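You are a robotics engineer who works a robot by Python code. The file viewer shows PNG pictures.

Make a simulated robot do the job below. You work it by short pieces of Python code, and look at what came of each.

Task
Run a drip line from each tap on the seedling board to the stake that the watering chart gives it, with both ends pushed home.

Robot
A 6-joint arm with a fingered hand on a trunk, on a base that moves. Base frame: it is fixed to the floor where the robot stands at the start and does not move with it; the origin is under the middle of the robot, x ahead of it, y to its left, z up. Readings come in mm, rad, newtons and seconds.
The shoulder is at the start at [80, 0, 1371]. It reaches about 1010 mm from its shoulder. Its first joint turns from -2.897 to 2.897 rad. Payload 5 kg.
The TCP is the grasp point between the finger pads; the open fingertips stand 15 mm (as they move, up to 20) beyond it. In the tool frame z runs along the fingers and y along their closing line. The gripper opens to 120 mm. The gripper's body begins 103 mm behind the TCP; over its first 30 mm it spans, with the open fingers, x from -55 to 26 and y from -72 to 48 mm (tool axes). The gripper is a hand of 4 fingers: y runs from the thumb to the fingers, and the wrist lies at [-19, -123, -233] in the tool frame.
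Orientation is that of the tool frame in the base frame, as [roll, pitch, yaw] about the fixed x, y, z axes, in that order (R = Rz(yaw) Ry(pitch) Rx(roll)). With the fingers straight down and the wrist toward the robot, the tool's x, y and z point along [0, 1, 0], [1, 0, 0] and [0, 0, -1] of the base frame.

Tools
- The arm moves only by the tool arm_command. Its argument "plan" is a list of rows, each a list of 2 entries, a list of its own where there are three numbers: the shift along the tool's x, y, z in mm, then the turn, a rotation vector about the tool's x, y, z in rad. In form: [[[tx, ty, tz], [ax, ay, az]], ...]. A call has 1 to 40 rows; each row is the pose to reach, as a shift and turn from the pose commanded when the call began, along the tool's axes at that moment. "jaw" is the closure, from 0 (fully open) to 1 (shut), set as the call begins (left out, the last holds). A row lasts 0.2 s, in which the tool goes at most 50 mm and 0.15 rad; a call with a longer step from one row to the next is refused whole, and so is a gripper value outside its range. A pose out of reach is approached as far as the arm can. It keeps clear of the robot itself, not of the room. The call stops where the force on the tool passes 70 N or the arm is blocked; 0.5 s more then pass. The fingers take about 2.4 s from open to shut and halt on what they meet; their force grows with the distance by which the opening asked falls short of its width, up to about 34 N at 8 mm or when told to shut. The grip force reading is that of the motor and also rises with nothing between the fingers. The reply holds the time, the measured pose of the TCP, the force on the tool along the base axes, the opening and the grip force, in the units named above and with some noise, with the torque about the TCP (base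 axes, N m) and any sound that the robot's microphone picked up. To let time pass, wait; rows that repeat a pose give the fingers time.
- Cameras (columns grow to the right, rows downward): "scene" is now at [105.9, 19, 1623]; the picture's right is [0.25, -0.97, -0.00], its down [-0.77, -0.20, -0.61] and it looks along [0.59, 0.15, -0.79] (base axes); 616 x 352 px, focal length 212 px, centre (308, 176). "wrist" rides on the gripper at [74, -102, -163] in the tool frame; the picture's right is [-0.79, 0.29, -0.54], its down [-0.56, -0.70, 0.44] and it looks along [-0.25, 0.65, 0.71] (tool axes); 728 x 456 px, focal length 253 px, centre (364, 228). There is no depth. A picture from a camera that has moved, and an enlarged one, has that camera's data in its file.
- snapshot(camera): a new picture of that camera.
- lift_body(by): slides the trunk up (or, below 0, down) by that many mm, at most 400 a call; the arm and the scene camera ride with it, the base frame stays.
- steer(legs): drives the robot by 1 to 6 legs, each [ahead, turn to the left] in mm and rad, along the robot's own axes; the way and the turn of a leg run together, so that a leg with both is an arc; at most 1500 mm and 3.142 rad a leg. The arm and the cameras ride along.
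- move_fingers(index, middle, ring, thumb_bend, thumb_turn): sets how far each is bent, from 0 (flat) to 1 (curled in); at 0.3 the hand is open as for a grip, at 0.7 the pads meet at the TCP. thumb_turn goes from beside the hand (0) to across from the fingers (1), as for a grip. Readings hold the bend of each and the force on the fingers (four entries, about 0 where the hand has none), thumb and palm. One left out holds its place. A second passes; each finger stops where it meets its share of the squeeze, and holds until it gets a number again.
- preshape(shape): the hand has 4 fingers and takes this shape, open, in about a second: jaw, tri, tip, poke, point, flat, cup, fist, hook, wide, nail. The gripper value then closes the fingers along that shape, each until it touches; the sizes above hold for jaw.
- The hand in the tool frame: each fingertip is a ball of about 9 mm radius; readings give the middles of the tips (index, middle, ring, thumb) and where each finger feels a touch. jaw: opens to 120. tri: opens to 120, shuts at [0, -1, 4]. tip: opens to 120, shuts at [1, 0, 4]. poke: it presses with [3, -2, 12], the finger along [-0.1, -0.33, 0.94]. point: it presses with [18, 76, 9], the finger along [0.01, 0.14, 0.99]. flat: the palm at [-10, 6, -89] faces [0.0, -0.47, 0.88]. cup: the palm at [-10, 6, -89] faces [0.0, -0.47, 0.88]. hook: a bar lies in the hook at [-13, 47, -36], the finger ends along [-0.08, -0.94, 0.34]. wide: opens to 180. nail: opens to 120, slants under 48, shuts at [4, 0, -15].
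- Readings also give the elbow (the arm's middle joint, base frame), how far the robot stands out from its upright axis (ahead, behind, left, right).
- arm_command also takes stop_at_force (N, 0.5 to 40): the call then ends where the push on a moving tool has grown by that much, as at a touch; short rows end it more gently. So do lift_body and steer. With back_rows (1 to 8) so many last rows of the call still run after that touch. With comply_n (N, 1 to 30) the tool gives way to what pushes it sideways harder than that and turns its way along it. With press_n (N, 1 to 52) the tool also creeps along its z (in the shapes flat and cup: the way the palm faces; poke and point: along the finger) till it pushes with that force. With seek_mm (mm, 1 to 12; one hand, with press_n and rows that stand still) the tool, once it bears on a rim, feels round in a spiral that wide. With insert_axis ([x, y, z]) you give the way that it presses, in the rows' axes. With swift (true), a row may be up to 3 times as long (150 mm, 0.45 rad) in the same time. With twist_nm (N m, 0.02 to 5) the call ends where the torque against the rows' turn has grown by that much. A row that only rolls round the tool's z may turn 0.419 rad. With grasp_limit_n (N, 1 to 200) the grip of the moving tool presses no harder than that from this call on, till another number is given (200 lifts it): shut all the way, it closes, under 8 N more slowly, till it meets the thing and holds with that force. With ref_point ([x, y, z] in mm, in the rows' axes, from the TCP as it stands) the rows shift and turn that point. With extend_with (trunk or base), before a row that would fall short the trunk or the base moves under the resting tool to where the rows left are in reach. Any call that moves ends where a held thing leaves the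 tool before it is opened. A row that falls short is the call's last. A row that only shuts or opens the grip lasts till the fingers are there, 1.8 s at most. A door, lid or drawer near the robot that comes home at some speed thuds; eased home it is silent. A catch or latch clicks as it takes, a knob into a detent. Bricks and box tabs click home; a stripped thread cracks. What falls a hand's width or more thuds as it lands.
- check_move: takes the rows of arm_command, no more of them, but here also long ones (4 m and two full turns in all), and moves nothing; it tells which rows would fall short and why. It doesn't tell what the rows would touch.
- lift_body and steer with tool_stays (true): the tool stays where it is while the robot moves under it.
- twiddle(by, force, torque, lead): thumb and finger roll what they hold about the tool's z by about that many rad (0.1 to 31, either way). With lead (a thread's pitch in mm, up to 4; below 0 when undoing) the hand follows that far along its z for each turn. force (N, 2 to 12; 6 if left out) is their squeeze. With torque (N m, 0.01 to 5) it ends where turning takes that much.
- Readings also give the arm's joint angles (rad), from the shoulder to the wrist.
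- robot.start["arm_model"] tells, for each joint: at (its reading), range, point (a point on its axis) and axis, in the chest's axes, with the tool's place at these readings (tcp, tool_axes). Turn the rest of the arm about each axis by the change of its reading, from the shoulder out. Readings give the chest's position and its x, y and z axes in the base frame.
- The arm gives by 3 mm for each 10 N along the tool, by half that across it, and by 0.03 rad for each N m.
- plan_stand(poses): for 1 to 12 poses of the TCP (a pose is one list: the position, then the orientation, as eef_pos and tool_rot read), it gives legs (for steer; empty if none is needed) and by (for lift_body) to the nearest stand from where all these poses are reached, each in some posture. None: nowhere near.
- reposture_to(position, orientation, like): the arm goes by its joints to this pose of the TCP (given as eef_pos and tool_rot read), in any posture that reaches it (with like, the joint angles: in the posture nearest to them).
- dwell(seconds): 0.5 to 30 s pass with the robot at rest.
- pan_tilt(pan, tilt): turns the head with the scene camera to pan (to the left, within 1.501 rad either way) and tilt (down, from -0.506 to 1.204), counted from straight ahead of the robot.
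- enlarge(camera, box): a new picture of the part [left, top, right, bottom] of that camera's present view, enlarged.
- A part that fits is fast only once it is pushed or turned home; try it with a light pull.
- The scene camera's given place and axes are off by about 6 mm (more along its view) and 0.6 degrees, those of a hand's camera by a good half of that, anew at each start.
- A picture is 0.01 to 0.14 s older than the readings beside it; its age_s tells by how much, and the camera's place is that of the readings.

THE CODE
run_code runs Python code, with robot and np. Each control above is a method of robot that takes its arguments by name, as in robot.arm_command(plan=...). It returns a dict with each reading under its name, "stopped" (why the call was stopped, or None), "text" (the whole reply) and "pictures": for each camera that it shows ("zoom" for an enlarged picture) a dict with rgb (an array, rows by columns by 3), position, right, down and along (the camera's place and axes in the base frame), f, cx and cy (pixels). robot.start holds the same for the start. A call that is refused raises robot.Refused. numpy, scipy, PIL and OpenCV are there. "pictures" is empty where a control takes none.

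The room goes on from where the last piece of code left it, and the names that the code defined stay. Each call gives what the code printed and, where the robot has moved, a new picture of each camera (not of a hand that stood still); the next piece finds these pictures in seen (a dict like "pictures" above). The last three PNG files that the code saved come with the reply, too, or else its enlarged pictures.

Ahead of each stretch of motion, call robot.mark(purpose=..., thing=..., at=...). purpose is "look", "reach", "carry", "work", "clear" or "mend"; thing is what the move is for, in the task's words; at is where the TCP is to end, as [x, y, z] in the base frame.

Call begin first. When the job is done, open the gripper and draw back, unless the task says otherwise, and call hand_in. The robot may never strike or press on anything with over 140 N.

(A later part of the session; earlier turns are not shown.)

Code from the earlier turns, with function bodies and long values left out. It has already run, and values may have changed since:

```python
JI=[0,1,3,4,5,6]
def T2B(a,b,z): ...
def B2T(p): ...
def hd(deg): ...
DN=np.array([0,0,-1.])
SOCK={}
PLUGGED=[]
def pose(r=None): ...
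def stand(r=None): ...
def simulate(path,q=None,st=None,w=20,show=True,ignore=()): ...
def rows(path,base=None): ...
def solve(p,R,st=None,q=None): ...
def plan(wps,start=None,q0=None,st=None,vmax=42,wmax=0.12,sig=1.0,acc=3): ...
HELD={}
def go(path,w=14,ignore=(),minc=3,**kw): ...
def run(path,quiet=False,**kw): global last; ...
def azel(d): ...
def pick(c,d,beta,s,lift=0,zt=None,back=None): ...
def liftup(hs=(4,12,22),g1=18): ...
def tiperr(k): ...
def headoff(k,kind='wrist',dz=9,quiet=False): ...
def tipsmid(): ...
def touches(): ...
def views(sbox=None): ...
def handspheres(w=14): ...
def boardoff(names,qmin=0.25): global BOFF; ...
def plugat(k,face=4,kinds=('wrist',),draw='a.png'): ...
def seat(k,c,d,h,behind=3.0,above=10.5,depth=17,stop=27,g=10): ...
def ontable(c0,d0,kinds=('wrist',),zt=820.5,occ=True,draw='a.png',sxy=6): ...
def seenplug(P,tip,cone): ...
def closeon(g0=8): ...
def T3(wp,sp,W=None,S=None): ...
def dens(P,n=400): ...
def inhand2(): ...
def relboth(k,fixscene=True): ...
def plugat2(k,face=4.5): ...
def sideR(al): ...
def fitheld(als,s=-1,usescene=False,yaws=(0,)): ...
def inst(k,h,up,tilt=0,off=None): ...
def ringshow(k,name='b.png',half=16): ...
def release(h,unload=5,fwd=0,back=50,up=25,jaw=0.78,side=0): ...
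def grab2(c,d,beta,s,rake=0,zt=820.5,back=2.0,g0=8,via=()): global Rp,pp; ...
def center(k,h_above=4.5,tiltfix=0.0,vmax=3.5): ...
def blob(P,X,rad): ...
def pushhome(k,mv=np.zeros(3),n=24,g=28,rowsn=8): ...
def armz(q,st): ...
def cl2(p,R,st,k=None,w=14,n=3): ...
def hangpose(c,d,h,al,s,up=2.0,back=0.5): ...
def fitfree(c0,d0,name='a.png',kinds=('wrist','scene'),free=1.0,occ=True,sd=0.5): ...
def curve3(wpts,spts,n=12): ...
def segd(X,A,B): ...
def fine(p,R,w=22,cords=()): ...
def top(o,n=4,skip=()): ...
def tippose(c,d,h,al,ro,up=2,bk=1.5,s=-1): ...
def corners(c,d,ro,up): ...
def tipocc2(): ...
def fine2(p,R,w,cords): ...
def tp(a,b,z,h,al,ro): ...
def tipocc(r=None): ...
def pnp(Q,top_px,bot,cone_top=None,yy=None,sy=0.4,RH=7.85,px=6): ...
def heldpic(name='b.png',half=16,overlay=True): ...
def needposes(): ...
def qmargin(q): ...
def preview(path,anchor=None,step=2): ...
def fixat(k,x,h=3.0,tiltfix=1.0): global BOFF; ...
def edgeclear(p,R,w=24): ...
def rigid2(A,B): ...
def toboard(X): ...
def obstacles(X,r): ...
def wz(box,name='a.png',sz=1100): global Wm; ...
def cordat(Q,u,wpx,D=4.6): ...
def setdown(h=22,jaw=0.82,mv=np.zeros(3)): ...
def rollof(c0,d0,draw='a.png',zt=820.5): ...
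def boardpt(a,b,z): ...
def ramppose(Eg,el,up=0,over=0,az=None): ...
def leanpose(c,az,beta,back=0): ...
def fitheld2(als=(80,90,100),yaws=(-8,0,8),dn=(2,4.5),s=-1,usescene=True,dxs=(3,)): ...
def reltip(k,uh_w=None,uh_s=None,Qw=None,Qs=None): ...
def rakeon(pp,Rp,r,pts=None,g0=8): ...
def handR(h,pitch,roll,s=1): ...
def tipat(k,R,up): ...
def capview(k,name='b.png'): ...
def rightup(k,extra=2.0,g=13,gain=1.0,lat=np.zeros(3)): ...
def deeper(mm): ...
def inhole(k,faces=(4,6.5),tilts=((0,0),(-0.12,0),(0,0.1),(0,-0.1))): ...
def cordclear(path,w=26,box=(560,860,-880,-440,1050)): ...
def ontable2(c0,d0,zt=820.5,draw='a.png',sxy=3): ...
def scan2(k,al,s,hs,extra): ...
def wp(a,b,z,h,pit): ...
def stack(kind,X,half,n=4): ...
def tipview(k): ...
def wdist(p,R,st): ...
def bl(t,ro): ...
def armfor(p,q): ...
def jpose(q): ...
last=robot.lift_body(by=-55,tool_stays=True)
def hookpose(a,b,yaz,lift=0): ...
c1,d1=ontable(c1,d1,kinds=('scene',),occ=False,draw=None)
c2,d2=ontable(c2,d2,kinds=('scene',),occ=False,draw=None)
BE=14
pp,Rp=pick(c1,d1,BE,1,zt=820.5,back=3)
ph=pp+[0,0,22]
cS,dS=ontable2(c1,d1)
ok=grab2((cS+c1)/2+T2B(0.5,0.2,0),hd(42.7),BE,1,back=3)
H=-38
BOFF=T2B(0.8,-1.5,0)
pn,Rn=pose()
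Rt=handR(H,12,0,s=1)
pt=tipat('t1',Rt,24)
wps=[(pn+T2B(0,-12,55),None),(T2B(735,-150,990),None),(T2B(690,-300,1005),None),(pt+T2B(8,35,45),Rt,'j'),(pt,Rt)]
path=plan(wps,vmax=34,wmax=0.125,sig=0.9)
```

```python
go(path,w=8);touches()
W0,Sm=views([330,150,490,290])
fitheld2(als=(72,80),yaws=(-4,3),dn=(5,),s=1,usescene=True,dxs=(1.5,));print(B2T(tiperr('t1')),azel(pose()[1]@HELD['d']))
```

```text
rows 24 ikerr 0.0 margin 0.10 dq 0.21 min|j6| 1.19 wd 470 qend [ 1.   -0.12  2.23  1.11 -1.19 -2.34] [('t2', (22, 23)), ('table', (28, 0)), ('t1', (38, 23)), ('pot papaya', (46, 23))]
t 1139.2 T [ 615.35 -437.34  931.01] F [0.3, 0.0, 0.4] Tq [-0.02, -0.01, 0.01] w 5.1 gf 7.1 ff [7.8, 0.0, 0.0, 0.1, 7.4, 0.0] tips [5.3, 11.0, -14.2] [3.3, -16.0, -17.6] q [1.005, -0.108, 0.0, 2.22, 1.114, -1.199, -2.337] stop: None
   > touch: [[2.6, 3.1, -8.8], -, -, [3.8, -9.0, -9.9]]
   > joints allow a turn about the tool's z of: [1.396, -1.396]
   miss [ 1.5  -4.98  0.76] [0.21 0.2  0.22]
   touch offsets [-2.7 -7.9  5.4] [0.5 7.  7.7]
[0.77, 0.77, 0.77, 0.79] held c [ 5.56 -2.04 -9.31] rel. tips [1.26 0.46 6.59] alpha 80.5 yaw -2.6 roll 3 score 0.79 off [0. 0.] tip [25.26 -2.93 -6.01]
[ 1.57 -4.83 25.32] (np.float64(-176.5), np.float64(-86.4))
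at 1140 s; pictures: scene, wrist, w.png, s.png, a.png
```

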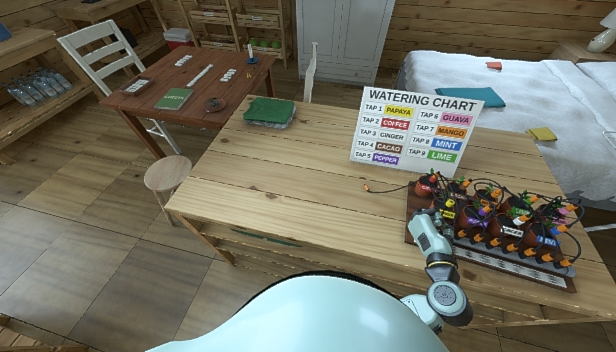

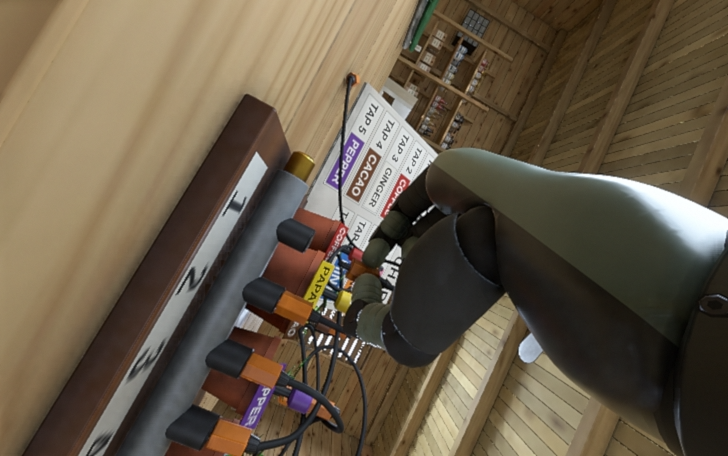

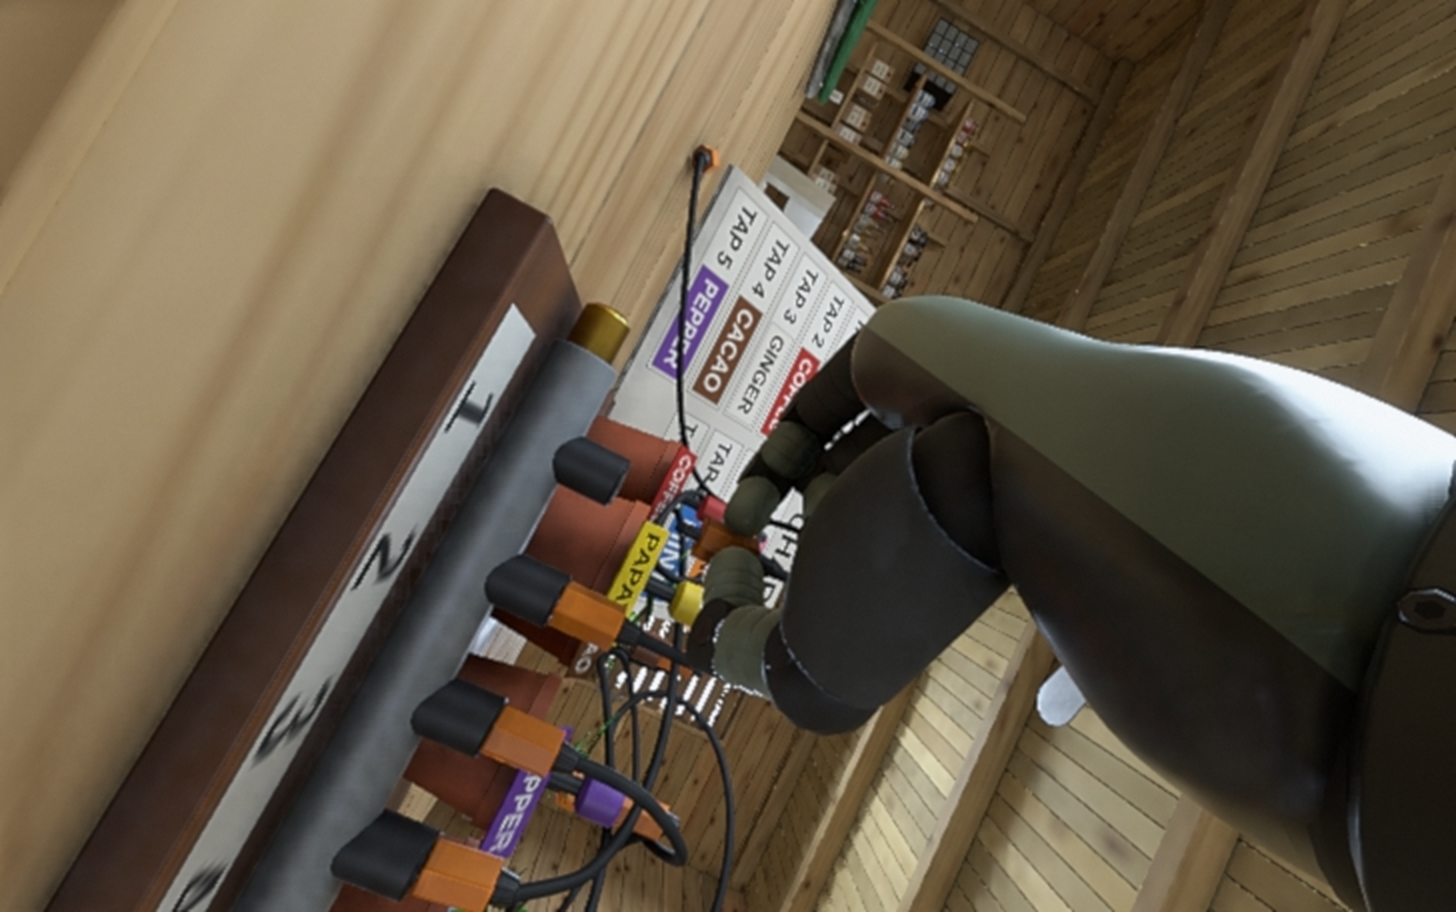

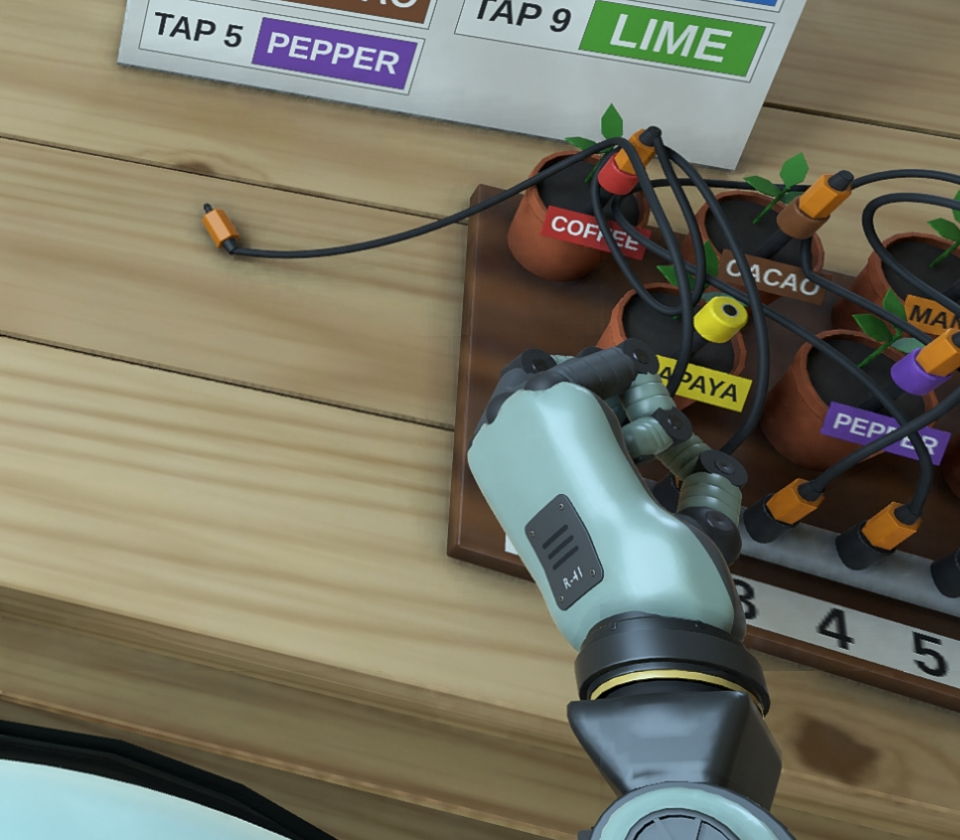

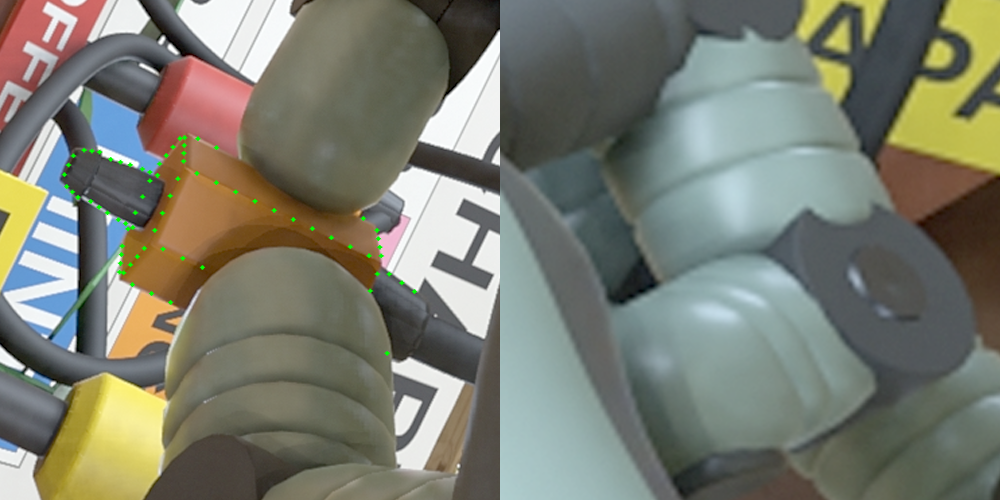

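```python
fitheld2(als=(79,),yaws=(-3,),dn=(5,),s=1,usescene=False,dxs=(1.5,));deeper(1.5)
for k in ('t1','t2','t3','t4','t5'): headoff(k)
EB=T2B(0.6,-1.5,0)
boardoff(['t1','t2','t3','t4','t5'])
Rt=handR(H,10,0,s=1);pt=tipat('t1',Rt,4.5);print(cl2(pt-[0,0,14],Rt,stand(),k='t1',w=8),azel(Rt@HELD['d']))
path=plan([(pt,Rt)],vmax=8,wmax=0.05);go(path+[path[-1]],w=8,ignore=('t1',),minc=0);touches()
fitheld2(als=(79,),yaws=(-3,),dn=(5,),s=1,usescene=False,dxs=(1.5,));deeper(1.5)
boardoff(['t1','t2','t3','t4','t5']);print(B2T(tiperr('t1')));Qa=capview('t1')
p,R=pose();print('ray',azel(SOCK['t1']-Qa['position']))
```

```text
[0.76] held c [ 5.55 -2.27 -9.65] rel. tips [1.25 0.23 6.25] alpha 83.7 yaw -4.5 roll 3 score 0.76 off [0. 0.] tip [25.37 -3.83 -7.47]
  head t1 offset -1.95 radius 9.30 q 0.50 dir 85.7
  head t2 offset -1.55 radius 9.45 q 0.40 dir 71.8
  head t3 offset -1.05 radius 9.30 q 0.24 dir 59.3
  head t4 offset -0.65 radius 9.40 q 0.70 dir 49.0
  board offset [ 1.14 -2.03  0.  ] [('t1', np.float64(-1.95), np.float64(-0.01), np.float64(0.49), 86), ('t2', np.float64(-1.55), np.float64(0.02), np.float64(0.39), 72), ('t3', np.float64(-1.05), np.float64(0.11), np.float64(0.25), 59), ('t4', np.float64(-0.65), np.float64(0.13), np.float64(0.72), 49)]
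(array([ 1.  , -0.16,  2.14,  1.19, -1.12, -2.5 ]), [('t2', 13.1), ('pipe', 22.4), ('pot papaya', 34.5)]) (np.float64(-167.7), np.float64(-84.2))
rows 6 ikerr 0.0 margin 0.35 dq 0.04 min|j6| 1.14 wd 421 qend [ 1.   -0.15  2.17  1.17 -1.14 -2.46] [('t2', (14, 3)), ('pipe', (36, 4)), ('pot papaya', (37, 5)), ('t3', (51, 1))]
t 1141.5 T [ 611.47 -433.01  909.16] F [0.2, 0.4, 0.0] Tq [-0.03, 0.01, -0.03] w 5.1 gf 7.5 ff [7.8, 0.1, 0.1, 0.0, 7.2, 0.0] tips [5.3, 11.0, -14.2] [3.3, -16.0, -17.6] q [1.005, -0.157, 0.0, 2.176, 1.168, -1.14, -2.463] stop: None
   > touch: [[2.4, 4.0, -7.8], -, -, [4.3, -8.6, -10.4]]
   > joints allow a turn about the tool's z of: [1.396, -1.396]
   miss [-2.18 -0.51 -1.  ] [-0.17  0.07  0.16]
   touch offsets [-2.9 -7.   6.4] [1.  7.4 7.2]
[0.75] held c [ 5.46 -2.08 -9.13] rel. tips [1.16 0.42 6.77] alpha 81.3 yaw -2.4 roll 5 score 0.75 off [0. 0.] tip [25.22 -2.92 -6.12]
  board offset [-0.11 -2.06  0.  ] [('t1', np.float64(-2.05), np.float64(0.01), np.float64(0.52), 85), ('t2', np.float64(-2.15), np.float64(-0.16), np.float64(0.45), 71), ('t3', np.float64(-1.95), np.float64(-0.13), np.float64(0.38), 59)]
[ 0.64 -0.68  3.43]
ray (np.float64(-5.3), np.float64(nan))
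at 1142 s; pictures: scene, wrist, a.png, b.png
```

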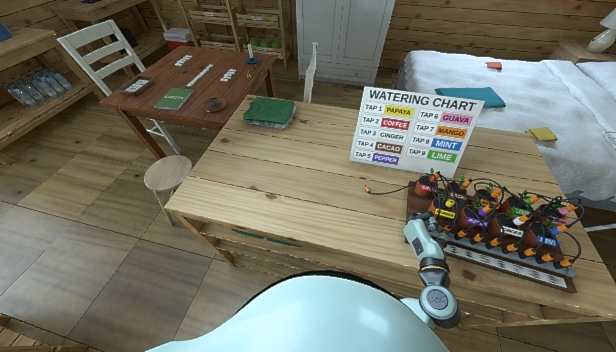

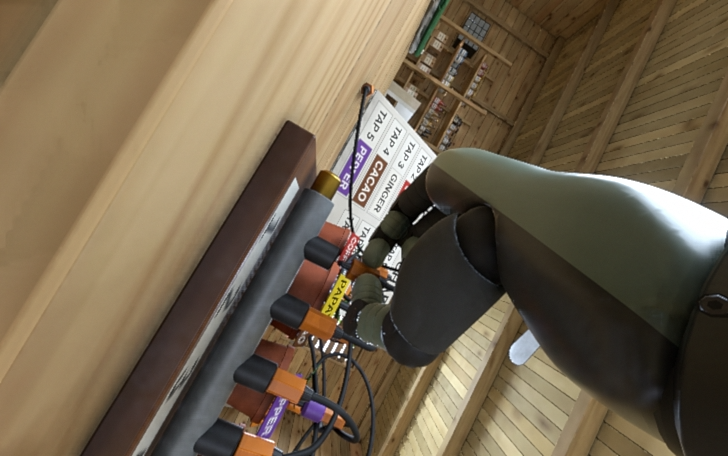

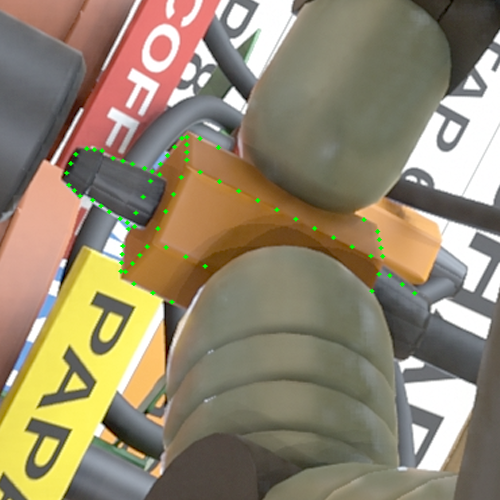

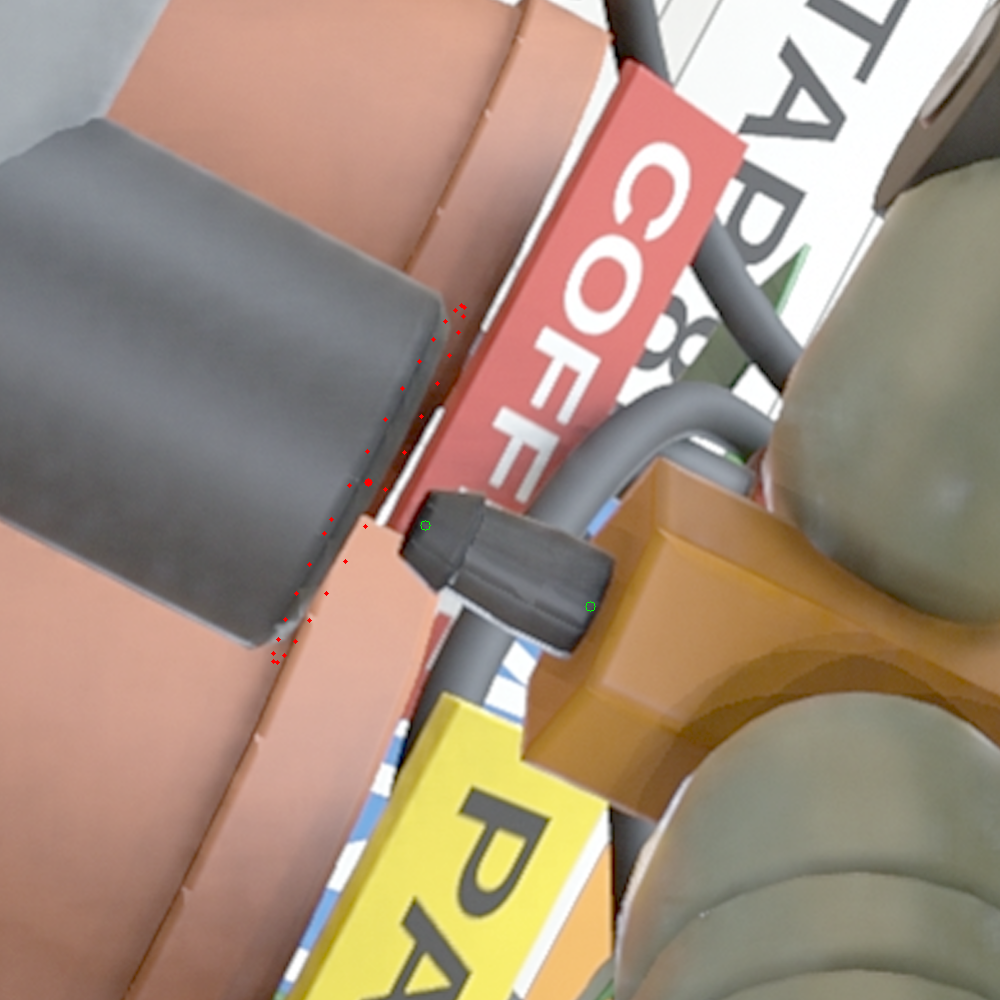

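```python
robot.mark(purpose='work',thing='drip line end into tap 1',at=(pose()[0]-[0,0,13]).round().tolist())
pn,Rn=pose();corr=T2B(-0.2,0.7,0)
run([(pn+corr*min(1,z_/2.5)-[0,0,z_],Rn) for z_ in (1.3,2.6,4,5.4,6.8,8,8,8)],stop_at_force=3.0);touches()
fitheld2(als=(79,),yaws=(-3,),dn=(5,),s=1,usescene=False,dxs=(1.5,));deeper(1.2)
boardoff(['t1','t2','t3','t4']);print(B2T(tiperr('t1')),azel(pose()[1]@HELD['d']));Qa=capview('t1')
```

```text
t 1143.3 T [ 612.54 -433.74  902.66] F [0.5, -1.0, 0.4] Tq [-0.01, -0.01, 0.02] w 5.1 gf 10.6 ff [9.4, 0.0, 0.0, 0.0, 10.3, 0.1] tips [6.2, 9.9, -13.4] [3.2, -16.4, -16.1] q [1.004, -0.161, 0.0, 2.164, 1.173, -1.133, -2.478] stop: stopped in row 6: the force on the tool changed by as much as was asked; the commanded pose now lies on the row's line, as far along as the tool got
   > touch: [[2.1, 4.2, -7.5], -, -, [5.0, -10.6, -10.0]]
   > joints allow a turn about the tool's z of: [1.396, -1.396]
   > stopped in row 6: the force on the tool changed by as much as was asked; the commanded pose now lies on the row's line, as far along as the tool got
   miss [ 1.27 -1.43  1.5 ] [-0.13  0.12  0.03]
   touch offsets [-4.1 -5.7  5.9] [1.8 5.8 6.1]
[0.55] held c [ 5.91 -2.4  -9.88] rel. tips [1.21 0.85 4.87] alpha 83.7 yaw -3.5 roll 1 score 0.55 off [0. 0.] tip [25.75 -3.63 -7.68]
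  board offset [ 0.09 -2.97  0.  ] [('t1', np.float64(-2.95), np.float64(-0.0), np.float64(0.59), 85), ('t2', np.float64(-2.9), np.float64(-0.12), np.float64(0.49), 71), ('t3', np.float64(-2.55), np.float64(-0.06), np.float64(0.43), 59)]
[-0.58 -0.07 -3.36] (np.float64(-171.9), np.float64(-84.6))
at 1143 s; pictures: scene, wrist, a.png, b.png
```

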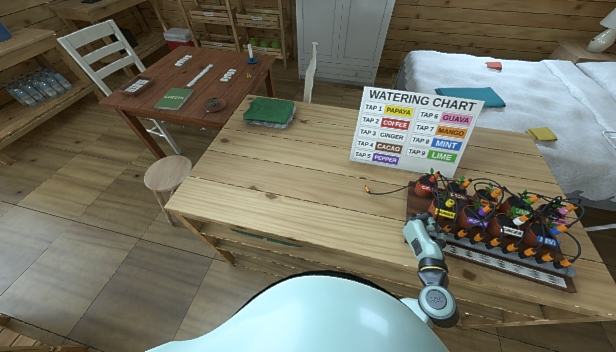

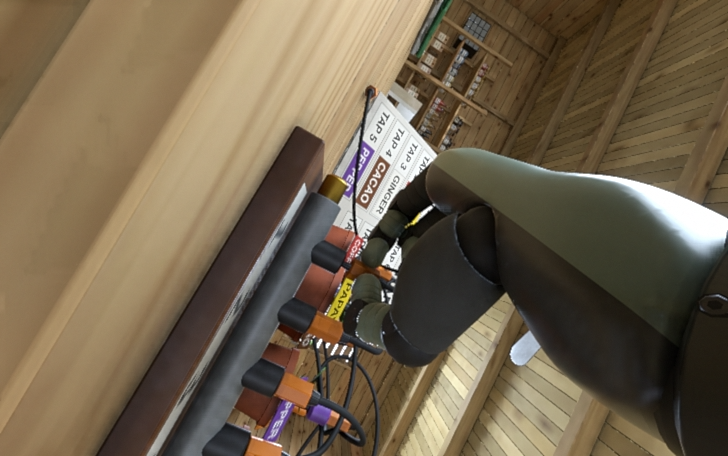

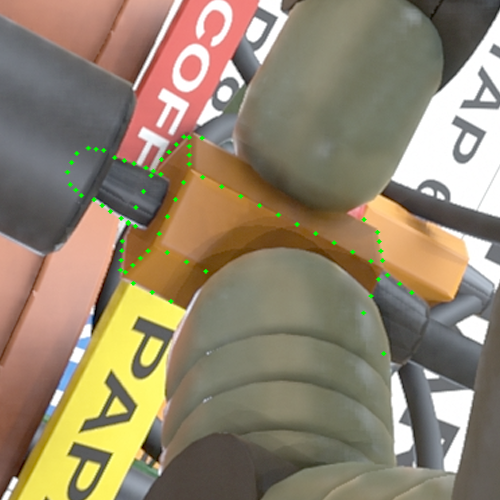

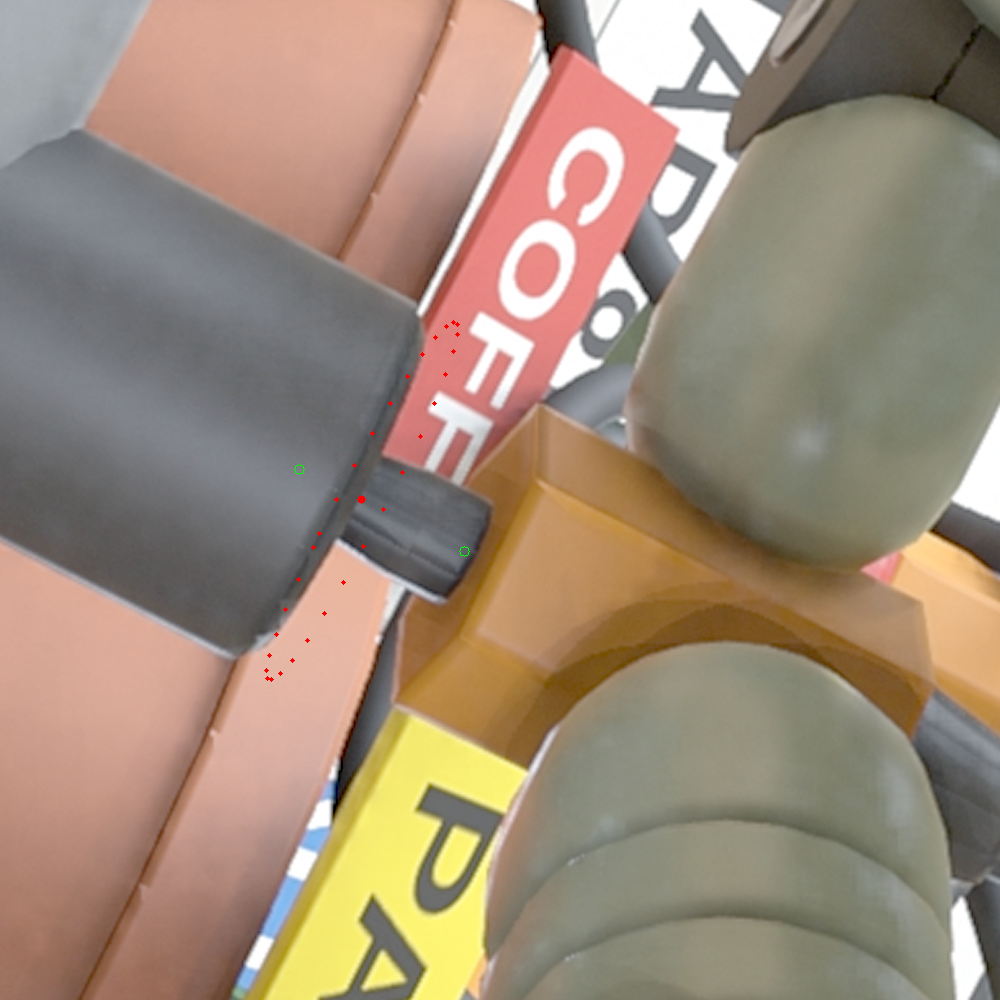

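```python
pn,Rn=pose();mv=T2B(-0.9,0,0)
run([(pn+mv*t_,Rn) for t_ in (0.4,0.8,1,1,1)],press_n=9,insert_axis=(Rn.T@DN).tolist(),grasp_limit_n=17);touches()
boardoff(['t1','t2','t3','t4']);c,d=inhole('t1',faces=(4,6));Qa=capview('t1')
```

```text
t 1144.6 T [ 610.69 -433.2   900.49] F [0.0, 0.8, 6.8] Tq [0.01, 0.07, -0.02] w 4.9 gf 17.3 ff [15.1, 0.0, 0.0, 0.1, 15.2, 0.0] tips [5.0, 10.6, -13.8] [1.4, -16.4, -16.2] q [1.004, -0.166, 0.0, 2.154, 1.182, -1.126, -2.496] stop: None
   > mean force: [0.11, 0.24, 7.02]
   > touch: [[1.3, 4.4, -8.1], -, -, [2.6, -9.2, -8.9]]
   > joints allow a turn about the tool's z of: [1.396, -1.396]
   miss [-0.95  0.54 -2.17] [-0.03 -0.28 -0.11]
   touch offsets [-3.7 -6.2  5.7] [1.2 7.2 7.3]
  board offset [-0.7  -2.67  0.  ] [('t1', np.float64(-2.7), np.float64(0.02), np.float64(0.61), 85), ('t2', np.float64(-3.0), np.float64(-0.25), np.float64(0.58), 71), ('t3', np.float64(-2.9), np.float64(-0.25), np.float64(0.43), 59)]
face [0.13 0.19 5.2 ] dir [-153.  -86.] score 0.58 rel tips [0.42 1.49 6.1 ] d [ 0.99 -0.05  0.14]
at 1145 s; pictures: scene, wrist, a.png, b.png
```

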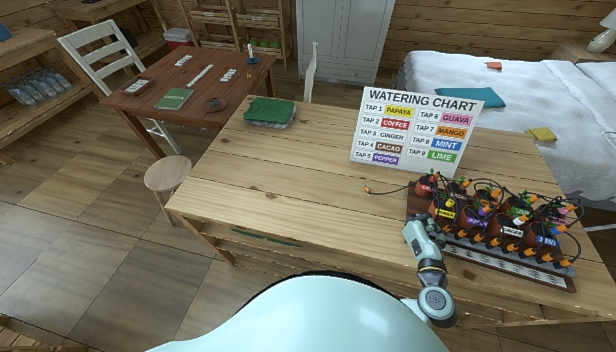

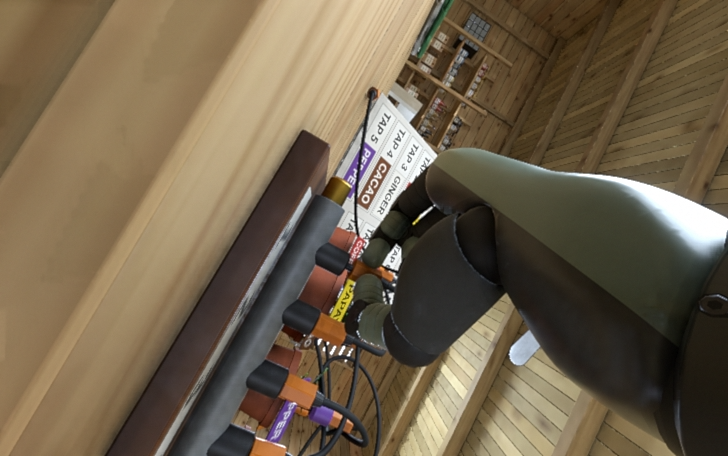

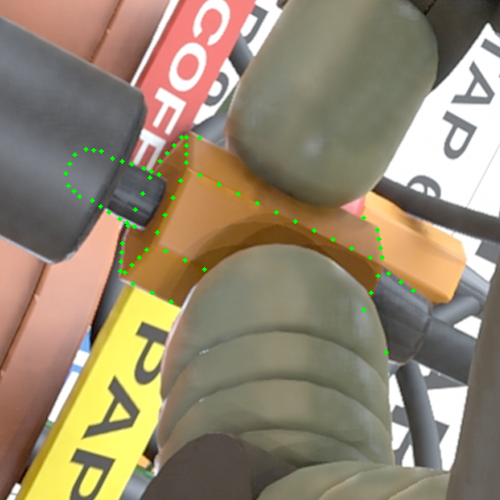

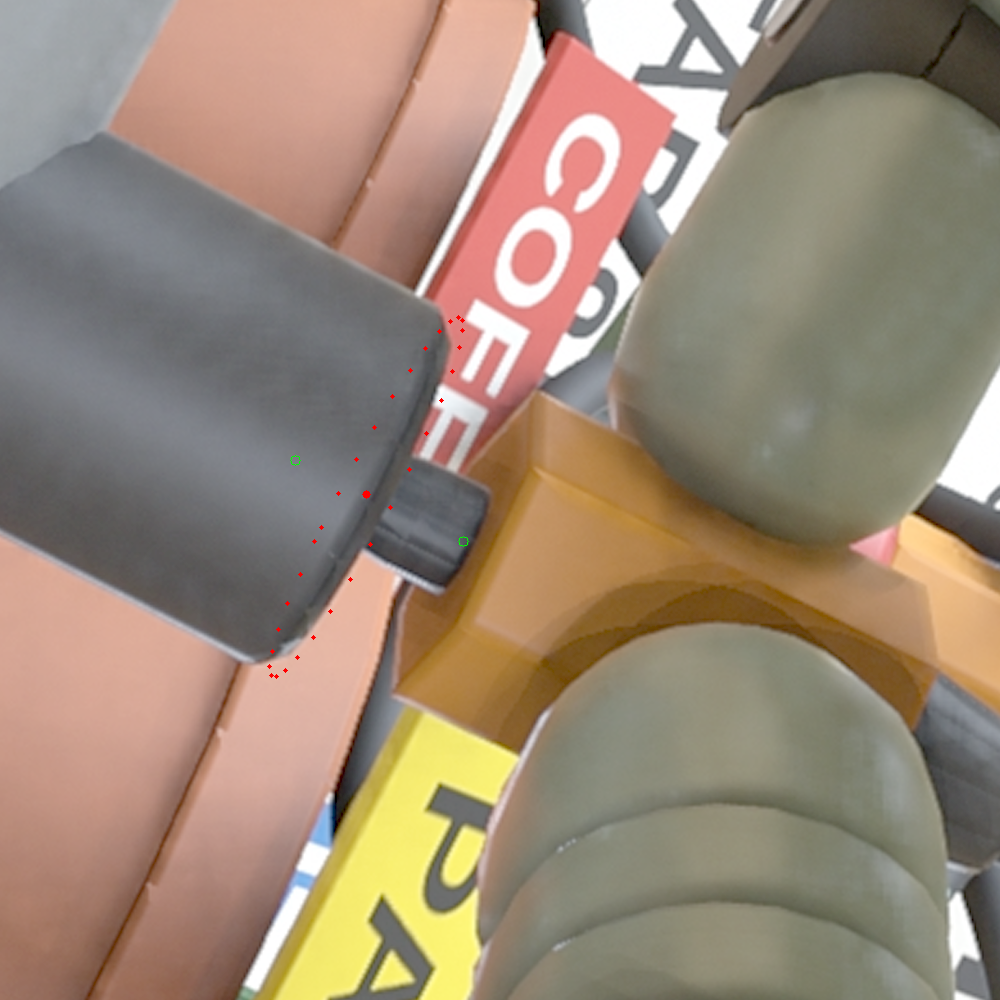

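```python
pn,Rn=pose();lat=hd(-153)*0.8
run([(pn+lat*f_-[0,0,z_],Rn) for f_,z_ in ((0.3,0.3),(0.6,1.5),(1,3.5),(1,5.5),(1,7.5),(1,9.5),(1,10.5),(1,10.5),(1,10.5))],stop_at_force=19,grasp_limit_n=27);touches()
print('tips mid',B2T(tipsmid()-SOCK['t1']-BOFF),'snap' in last['text']);Qa=capview('t1')
```

```text
t 1146.6 T [ 609.6  -433.32  894.35] F [-0.1, -0.8, 18.5] Tq [0.08, 0.15, -0.03] w 3.4 gf 26.8 ff [26.3, 0.0, 0.1, 0.1, 26.2, 0.0] tips [4.9, 10.9, -14.0] [1.6, -14.8, -16.4] q [1.007, -0.173, 0.0, 2.136, 1.196, -1.117, -2.522] stop: None
   > mean force: [-0.1, -0.09, 17.39]
   > touch: [[2.0, 4.8, -7.8], -, -, [-0.4, -8.8, -9.0]]
   > joints allow a turn about the tool's z of: [1.396, -1.396]
   > heard: snap
   miss [-0.37  0.24  4.36] [ 0.08 -0.2   0.02]
   touch offsets [-2.9 -6.1  6.2] [-2.   6.   7.4]
tips mid [-5.49  3.75 11.43] True
at 1147 s; pictures: scene, wrist, b.png
```

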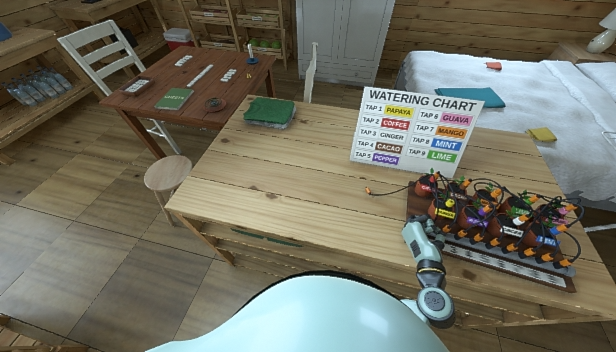

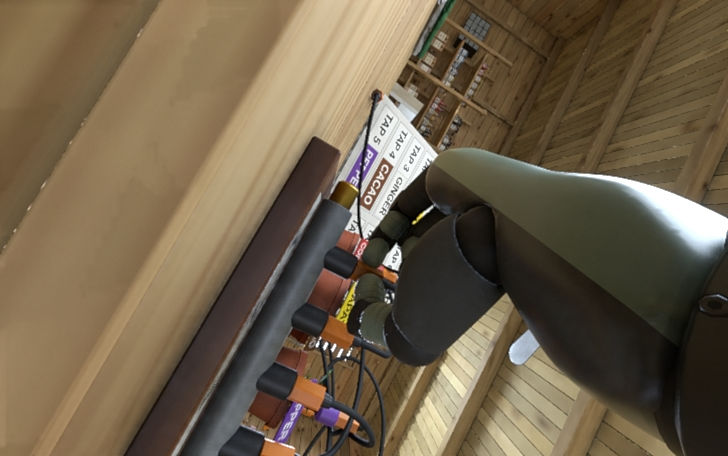

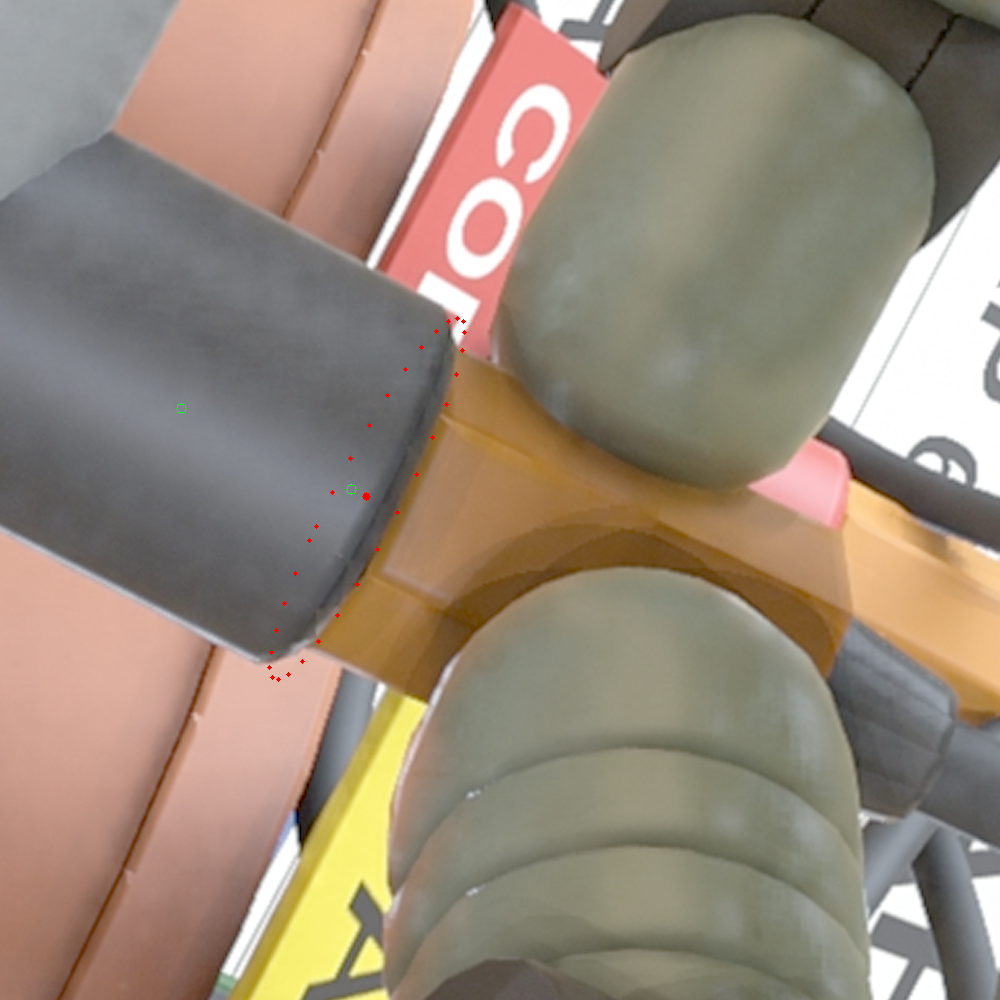

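```python
PLUGGED.append('t1')
pn,Rn=pose();pe=pn-hd(H)*34+hd(H+90)*10+[0,0,38];print(solve(pe,Rn)[JI],robot.check_move(plan=rows([(pe,Rn)]))['text'][:60])
release(H,unload=6.5,back=34,up=32,jaw=0.80,side=10)
W0,Sm=views([335,150,480,270])
```

```text
[ 1.02 -0.22  2.29  1.16 -1.17 -2.42] every row is in reach
fingertips at the last pose, as now be
t 1148.9 T [ 590.98 -404.54  927.41] F [-0.4, -0.2, -1.2] Tq [0.02, 0.0, -0.01] w 25.6 gf 0.0 ff [0.0, 0.1, 0.0, 0.0, 0.1, 0.0] tips [4.5, 21.4, -13.3] [3.1, -21.7, -15.9] q [1.018, -0.232, 0.0, 2.297, 1.155, -1.168, -2.421] stop: None
   > joints allow a turn about the tool's z of: [0.873, -1.571]
   miss [ 2.01 -0.03 -5.44] [0.04 0.46 0.07]
at 1149 s; pictures: scene, wrist, w.png, s.png
```

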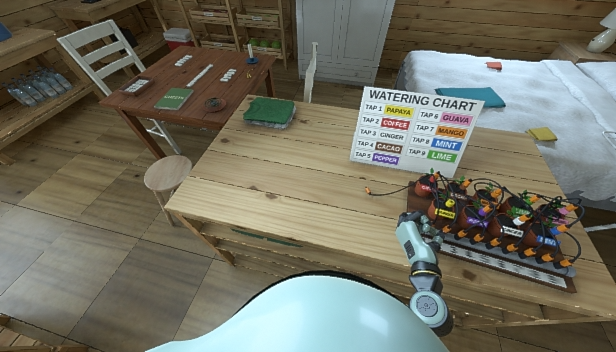

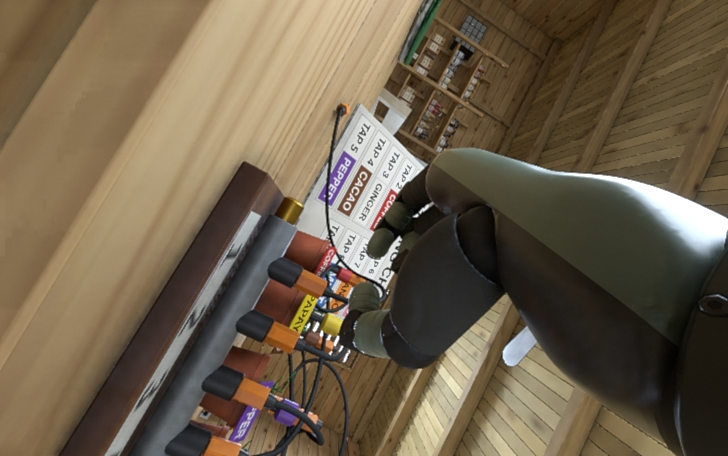

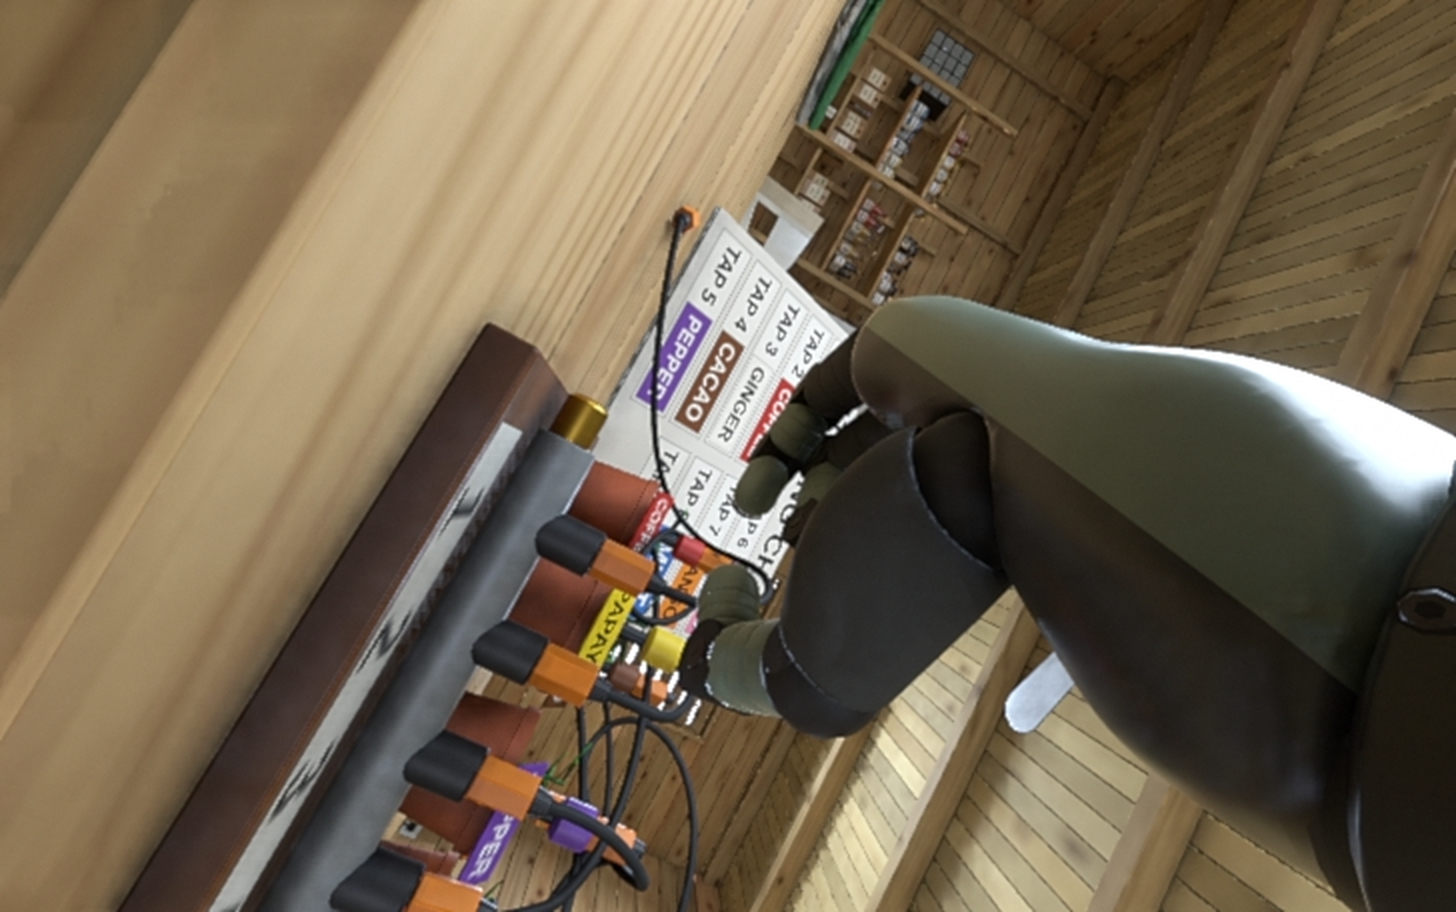

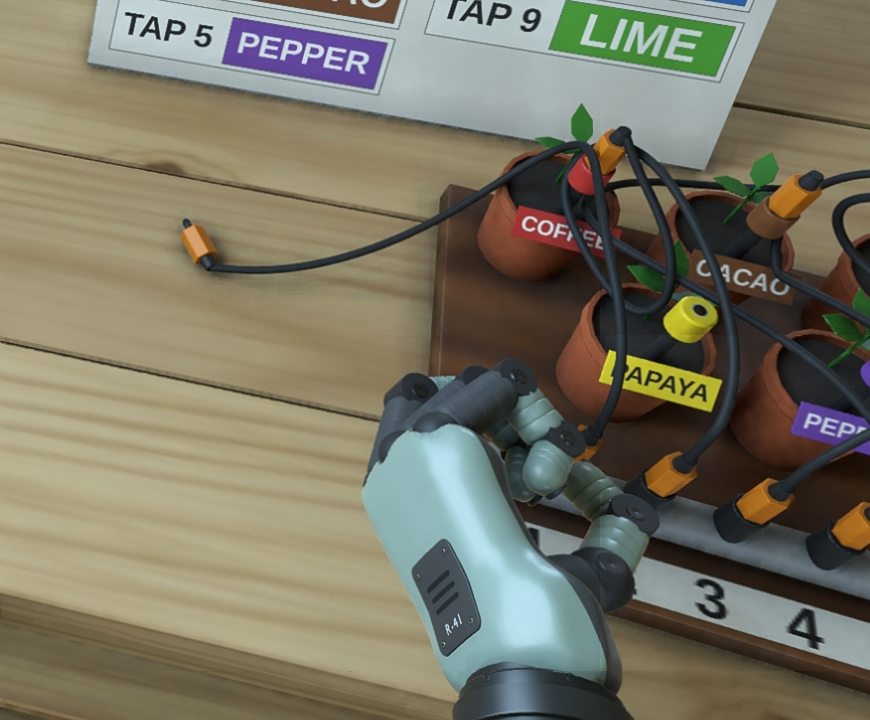

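```python
c0,d0=seenplug(Sm,(187,222),(210,266));cX,dX=ontable(c0,d0,kinds=('scene',),occ=False,draw=None)
CC=curve3([(680,228),(668,290),(657,360),(655,430),(664,485),(683,525),(712,550),(745,565),(768,582)],[(260,270),(320,264),(380,244),(440,217),(490,188),(530,162),(565,147),(590,152)])
print(np.array([B2T(x) for x in CC]).round())
BE=12
pp,Rp=pick(cX,dX,BE,1,zt=820.5,back=3);ph=pp+[0,0,22];pn,Rn=pose();print(cl2(pp,Rp,stand(),w=26))
wps=[(pn+T2B(8,45,22),None),(T2B(660,-250,945),None),(ph+T2B(-22,5,45),None),(ph,Rp,'j')]
path=plan(wps,vmax=36,wmax=0.135,sig=0.8);simulate(path,w=26);preview(path,step=3);print(robot.check_move(plan=rows(path))['text'][:100])
S_=handspheres(26);print([round(min(np.linalg.norm(p+S_[:,:3]@R.T-x,axis=1).__sub__(S_[:,3]).min() for x in CC)) for p,R in path])
```

```text
plug [ 731.1  -234.79  827.81] [30.1  0.3] score 0.85 [0. 0.]
[[ 715. -272.  837.]
 [ 721. -306.  848.]
 [ 735. -338.  860.]
 [ 753. -369.  876.]
 [ 768. -392.  894.]
 [ 778. -409.  912.]
 [ 778. -421.  931.]
 [ 759. -424.  951.]]
(array([ 0.04,  0.18,  2.01, -0.47, -1.64,  0.94]), [('table', 1.2), ('board', 84.1), ('pot coffee', 93.6)])
rows 21 ikerr 0.0 margin 0.05 dq 0.25 min|j6| 1.18 wd 458 qend [ 0.04  0.2   2.05 -0.47 -1.69  0.91] [('table', (23, 20)), ('t1', (30, 0)), ('t2', (58, 0)), ('pipe', (59, 0))]
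[ 592. -397.  931.] wrist [ 340. -357.  998.] low 868  barb [171. -85.] [ 1.   -0.22  2.32  1.11 -1.18 -2.33]
[ 608. -345.  948.] wrist [ 371. -314. 1061.] low 927  barb [121. -67.] [ 0.8  -0.17  2.48  0.79 -1.28 -1.68]
[ 635. -295.  947.] wrist [ 417. -274. 1094.] low 938  barb [108. -46.] [ 0.56 -0.07  2.52  0.49 -1.38 -1.06]
[ 659. -254.  942.] wrist [ 457. -235. 1110.] low 934  barb [ 94. -27.] [ 0.36  0.01  2.5   0.23 -1.47 -0.52]
[ 683. -242.  915.] wrist [ 501. -214. 1105.] low 912  barb [ 79. -12.] [ 0.24  0.07  2.39  0.01 -1.54 -0.08]
[ 706. -234.  884.] wrist [ 548. -190. 1091.] low 887  barb [61. -2.] [ 0.14  0.13  2.26 -0.2  -1.6   0.35]
[ 723. -237.  850.] wrist [ 593. -165. 1069.] low 855  barb [39.  3.] [ 0.06  0.18  2.11 -0.4  -1.67  0.77]
[ 729. -238.  839.] wrist [ 609. -156. 1059.] low 843  barb [31.  4.] [ 0.04  0.2   2.05 -0.47 -1.69  0.91]
every row is in reach
fingertips at the last pose, as now bent (base frame): [[782.0, 28.0, 853.0], 
[148, 150, 150, 146, 140, 135, 132, 131, 129, 126, 118, 106, 94, 83, 72, 61, 50, 40, 31, 25, 21]
at 1149 s; pictures: scene, wrist, 4429_zoom.png
```

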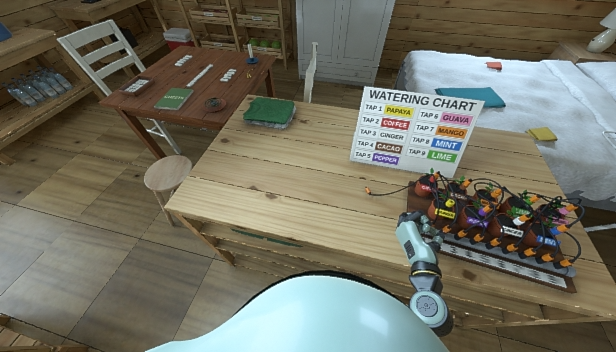

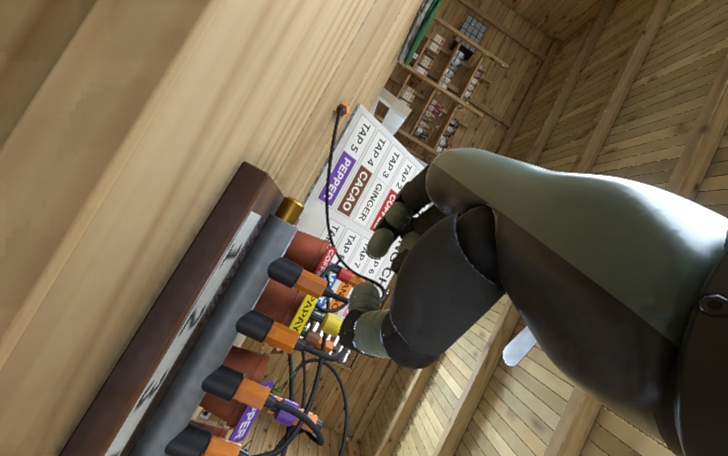

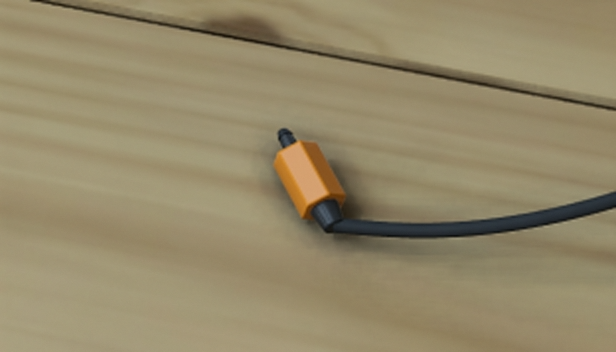

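```python
BE=7
pp,Rp=pick(cX,dX,BE,1,zt=820.5,back=3);ph=pp+[0,0,22]
wps=[(pn+T2B(10,45,20),None),(T2B(665,-255,938),None),(ph+T2B(-22,5,45),None),(ph,Rp,'j')]
path=plan(wps,vmax=36,wmax=0.135,sig=0.8)
robot.mark(purpose='reach',thing='free end of the line from tap 1',at=pp.round().tolist())
go(path,w=26)
cS,dS=ontable2(cX,dX)
```

```text
rows 21 ikerr 0.0 margin 0.06 dq 0.25 min|j6| 1.18 wd 470 qend [ 0.02  0.24  2.01 -0.53 -1.75  0.86] [('table', (24, 20)), ('t1', (30, 0)), ('t2', (58, 0)), ('pipe', (59, 0))]
t 1153.5 T [ 726.7  -233.98  838.38] F [-0.4, 0.0, -0.4] Tq [-0.01, 0.0, -0.03] w 25.6 gf 0.0 ff [0.0, 0.0, 0.0, 0.1, 0.0, 0.0] tips [4.5, 21.4, -13.3] [3.1, -21.7, -15.9] q [0.007, 0.237, 0.0, 2.012, -0.536, -1.752, 0.874] stop: None
   > joints allow a turn about the tool's z of: [0.349, -2.269]
   miss [-1.12  4.56 -0.34] [-0.01 -0.48 -0.28]
plug [ 730.65 -233.66  828.58] [30.6 -0.1] score 0.89 roll 0.44840399313065576
at 1154 s; pictures: scene, wrist, a.png
```

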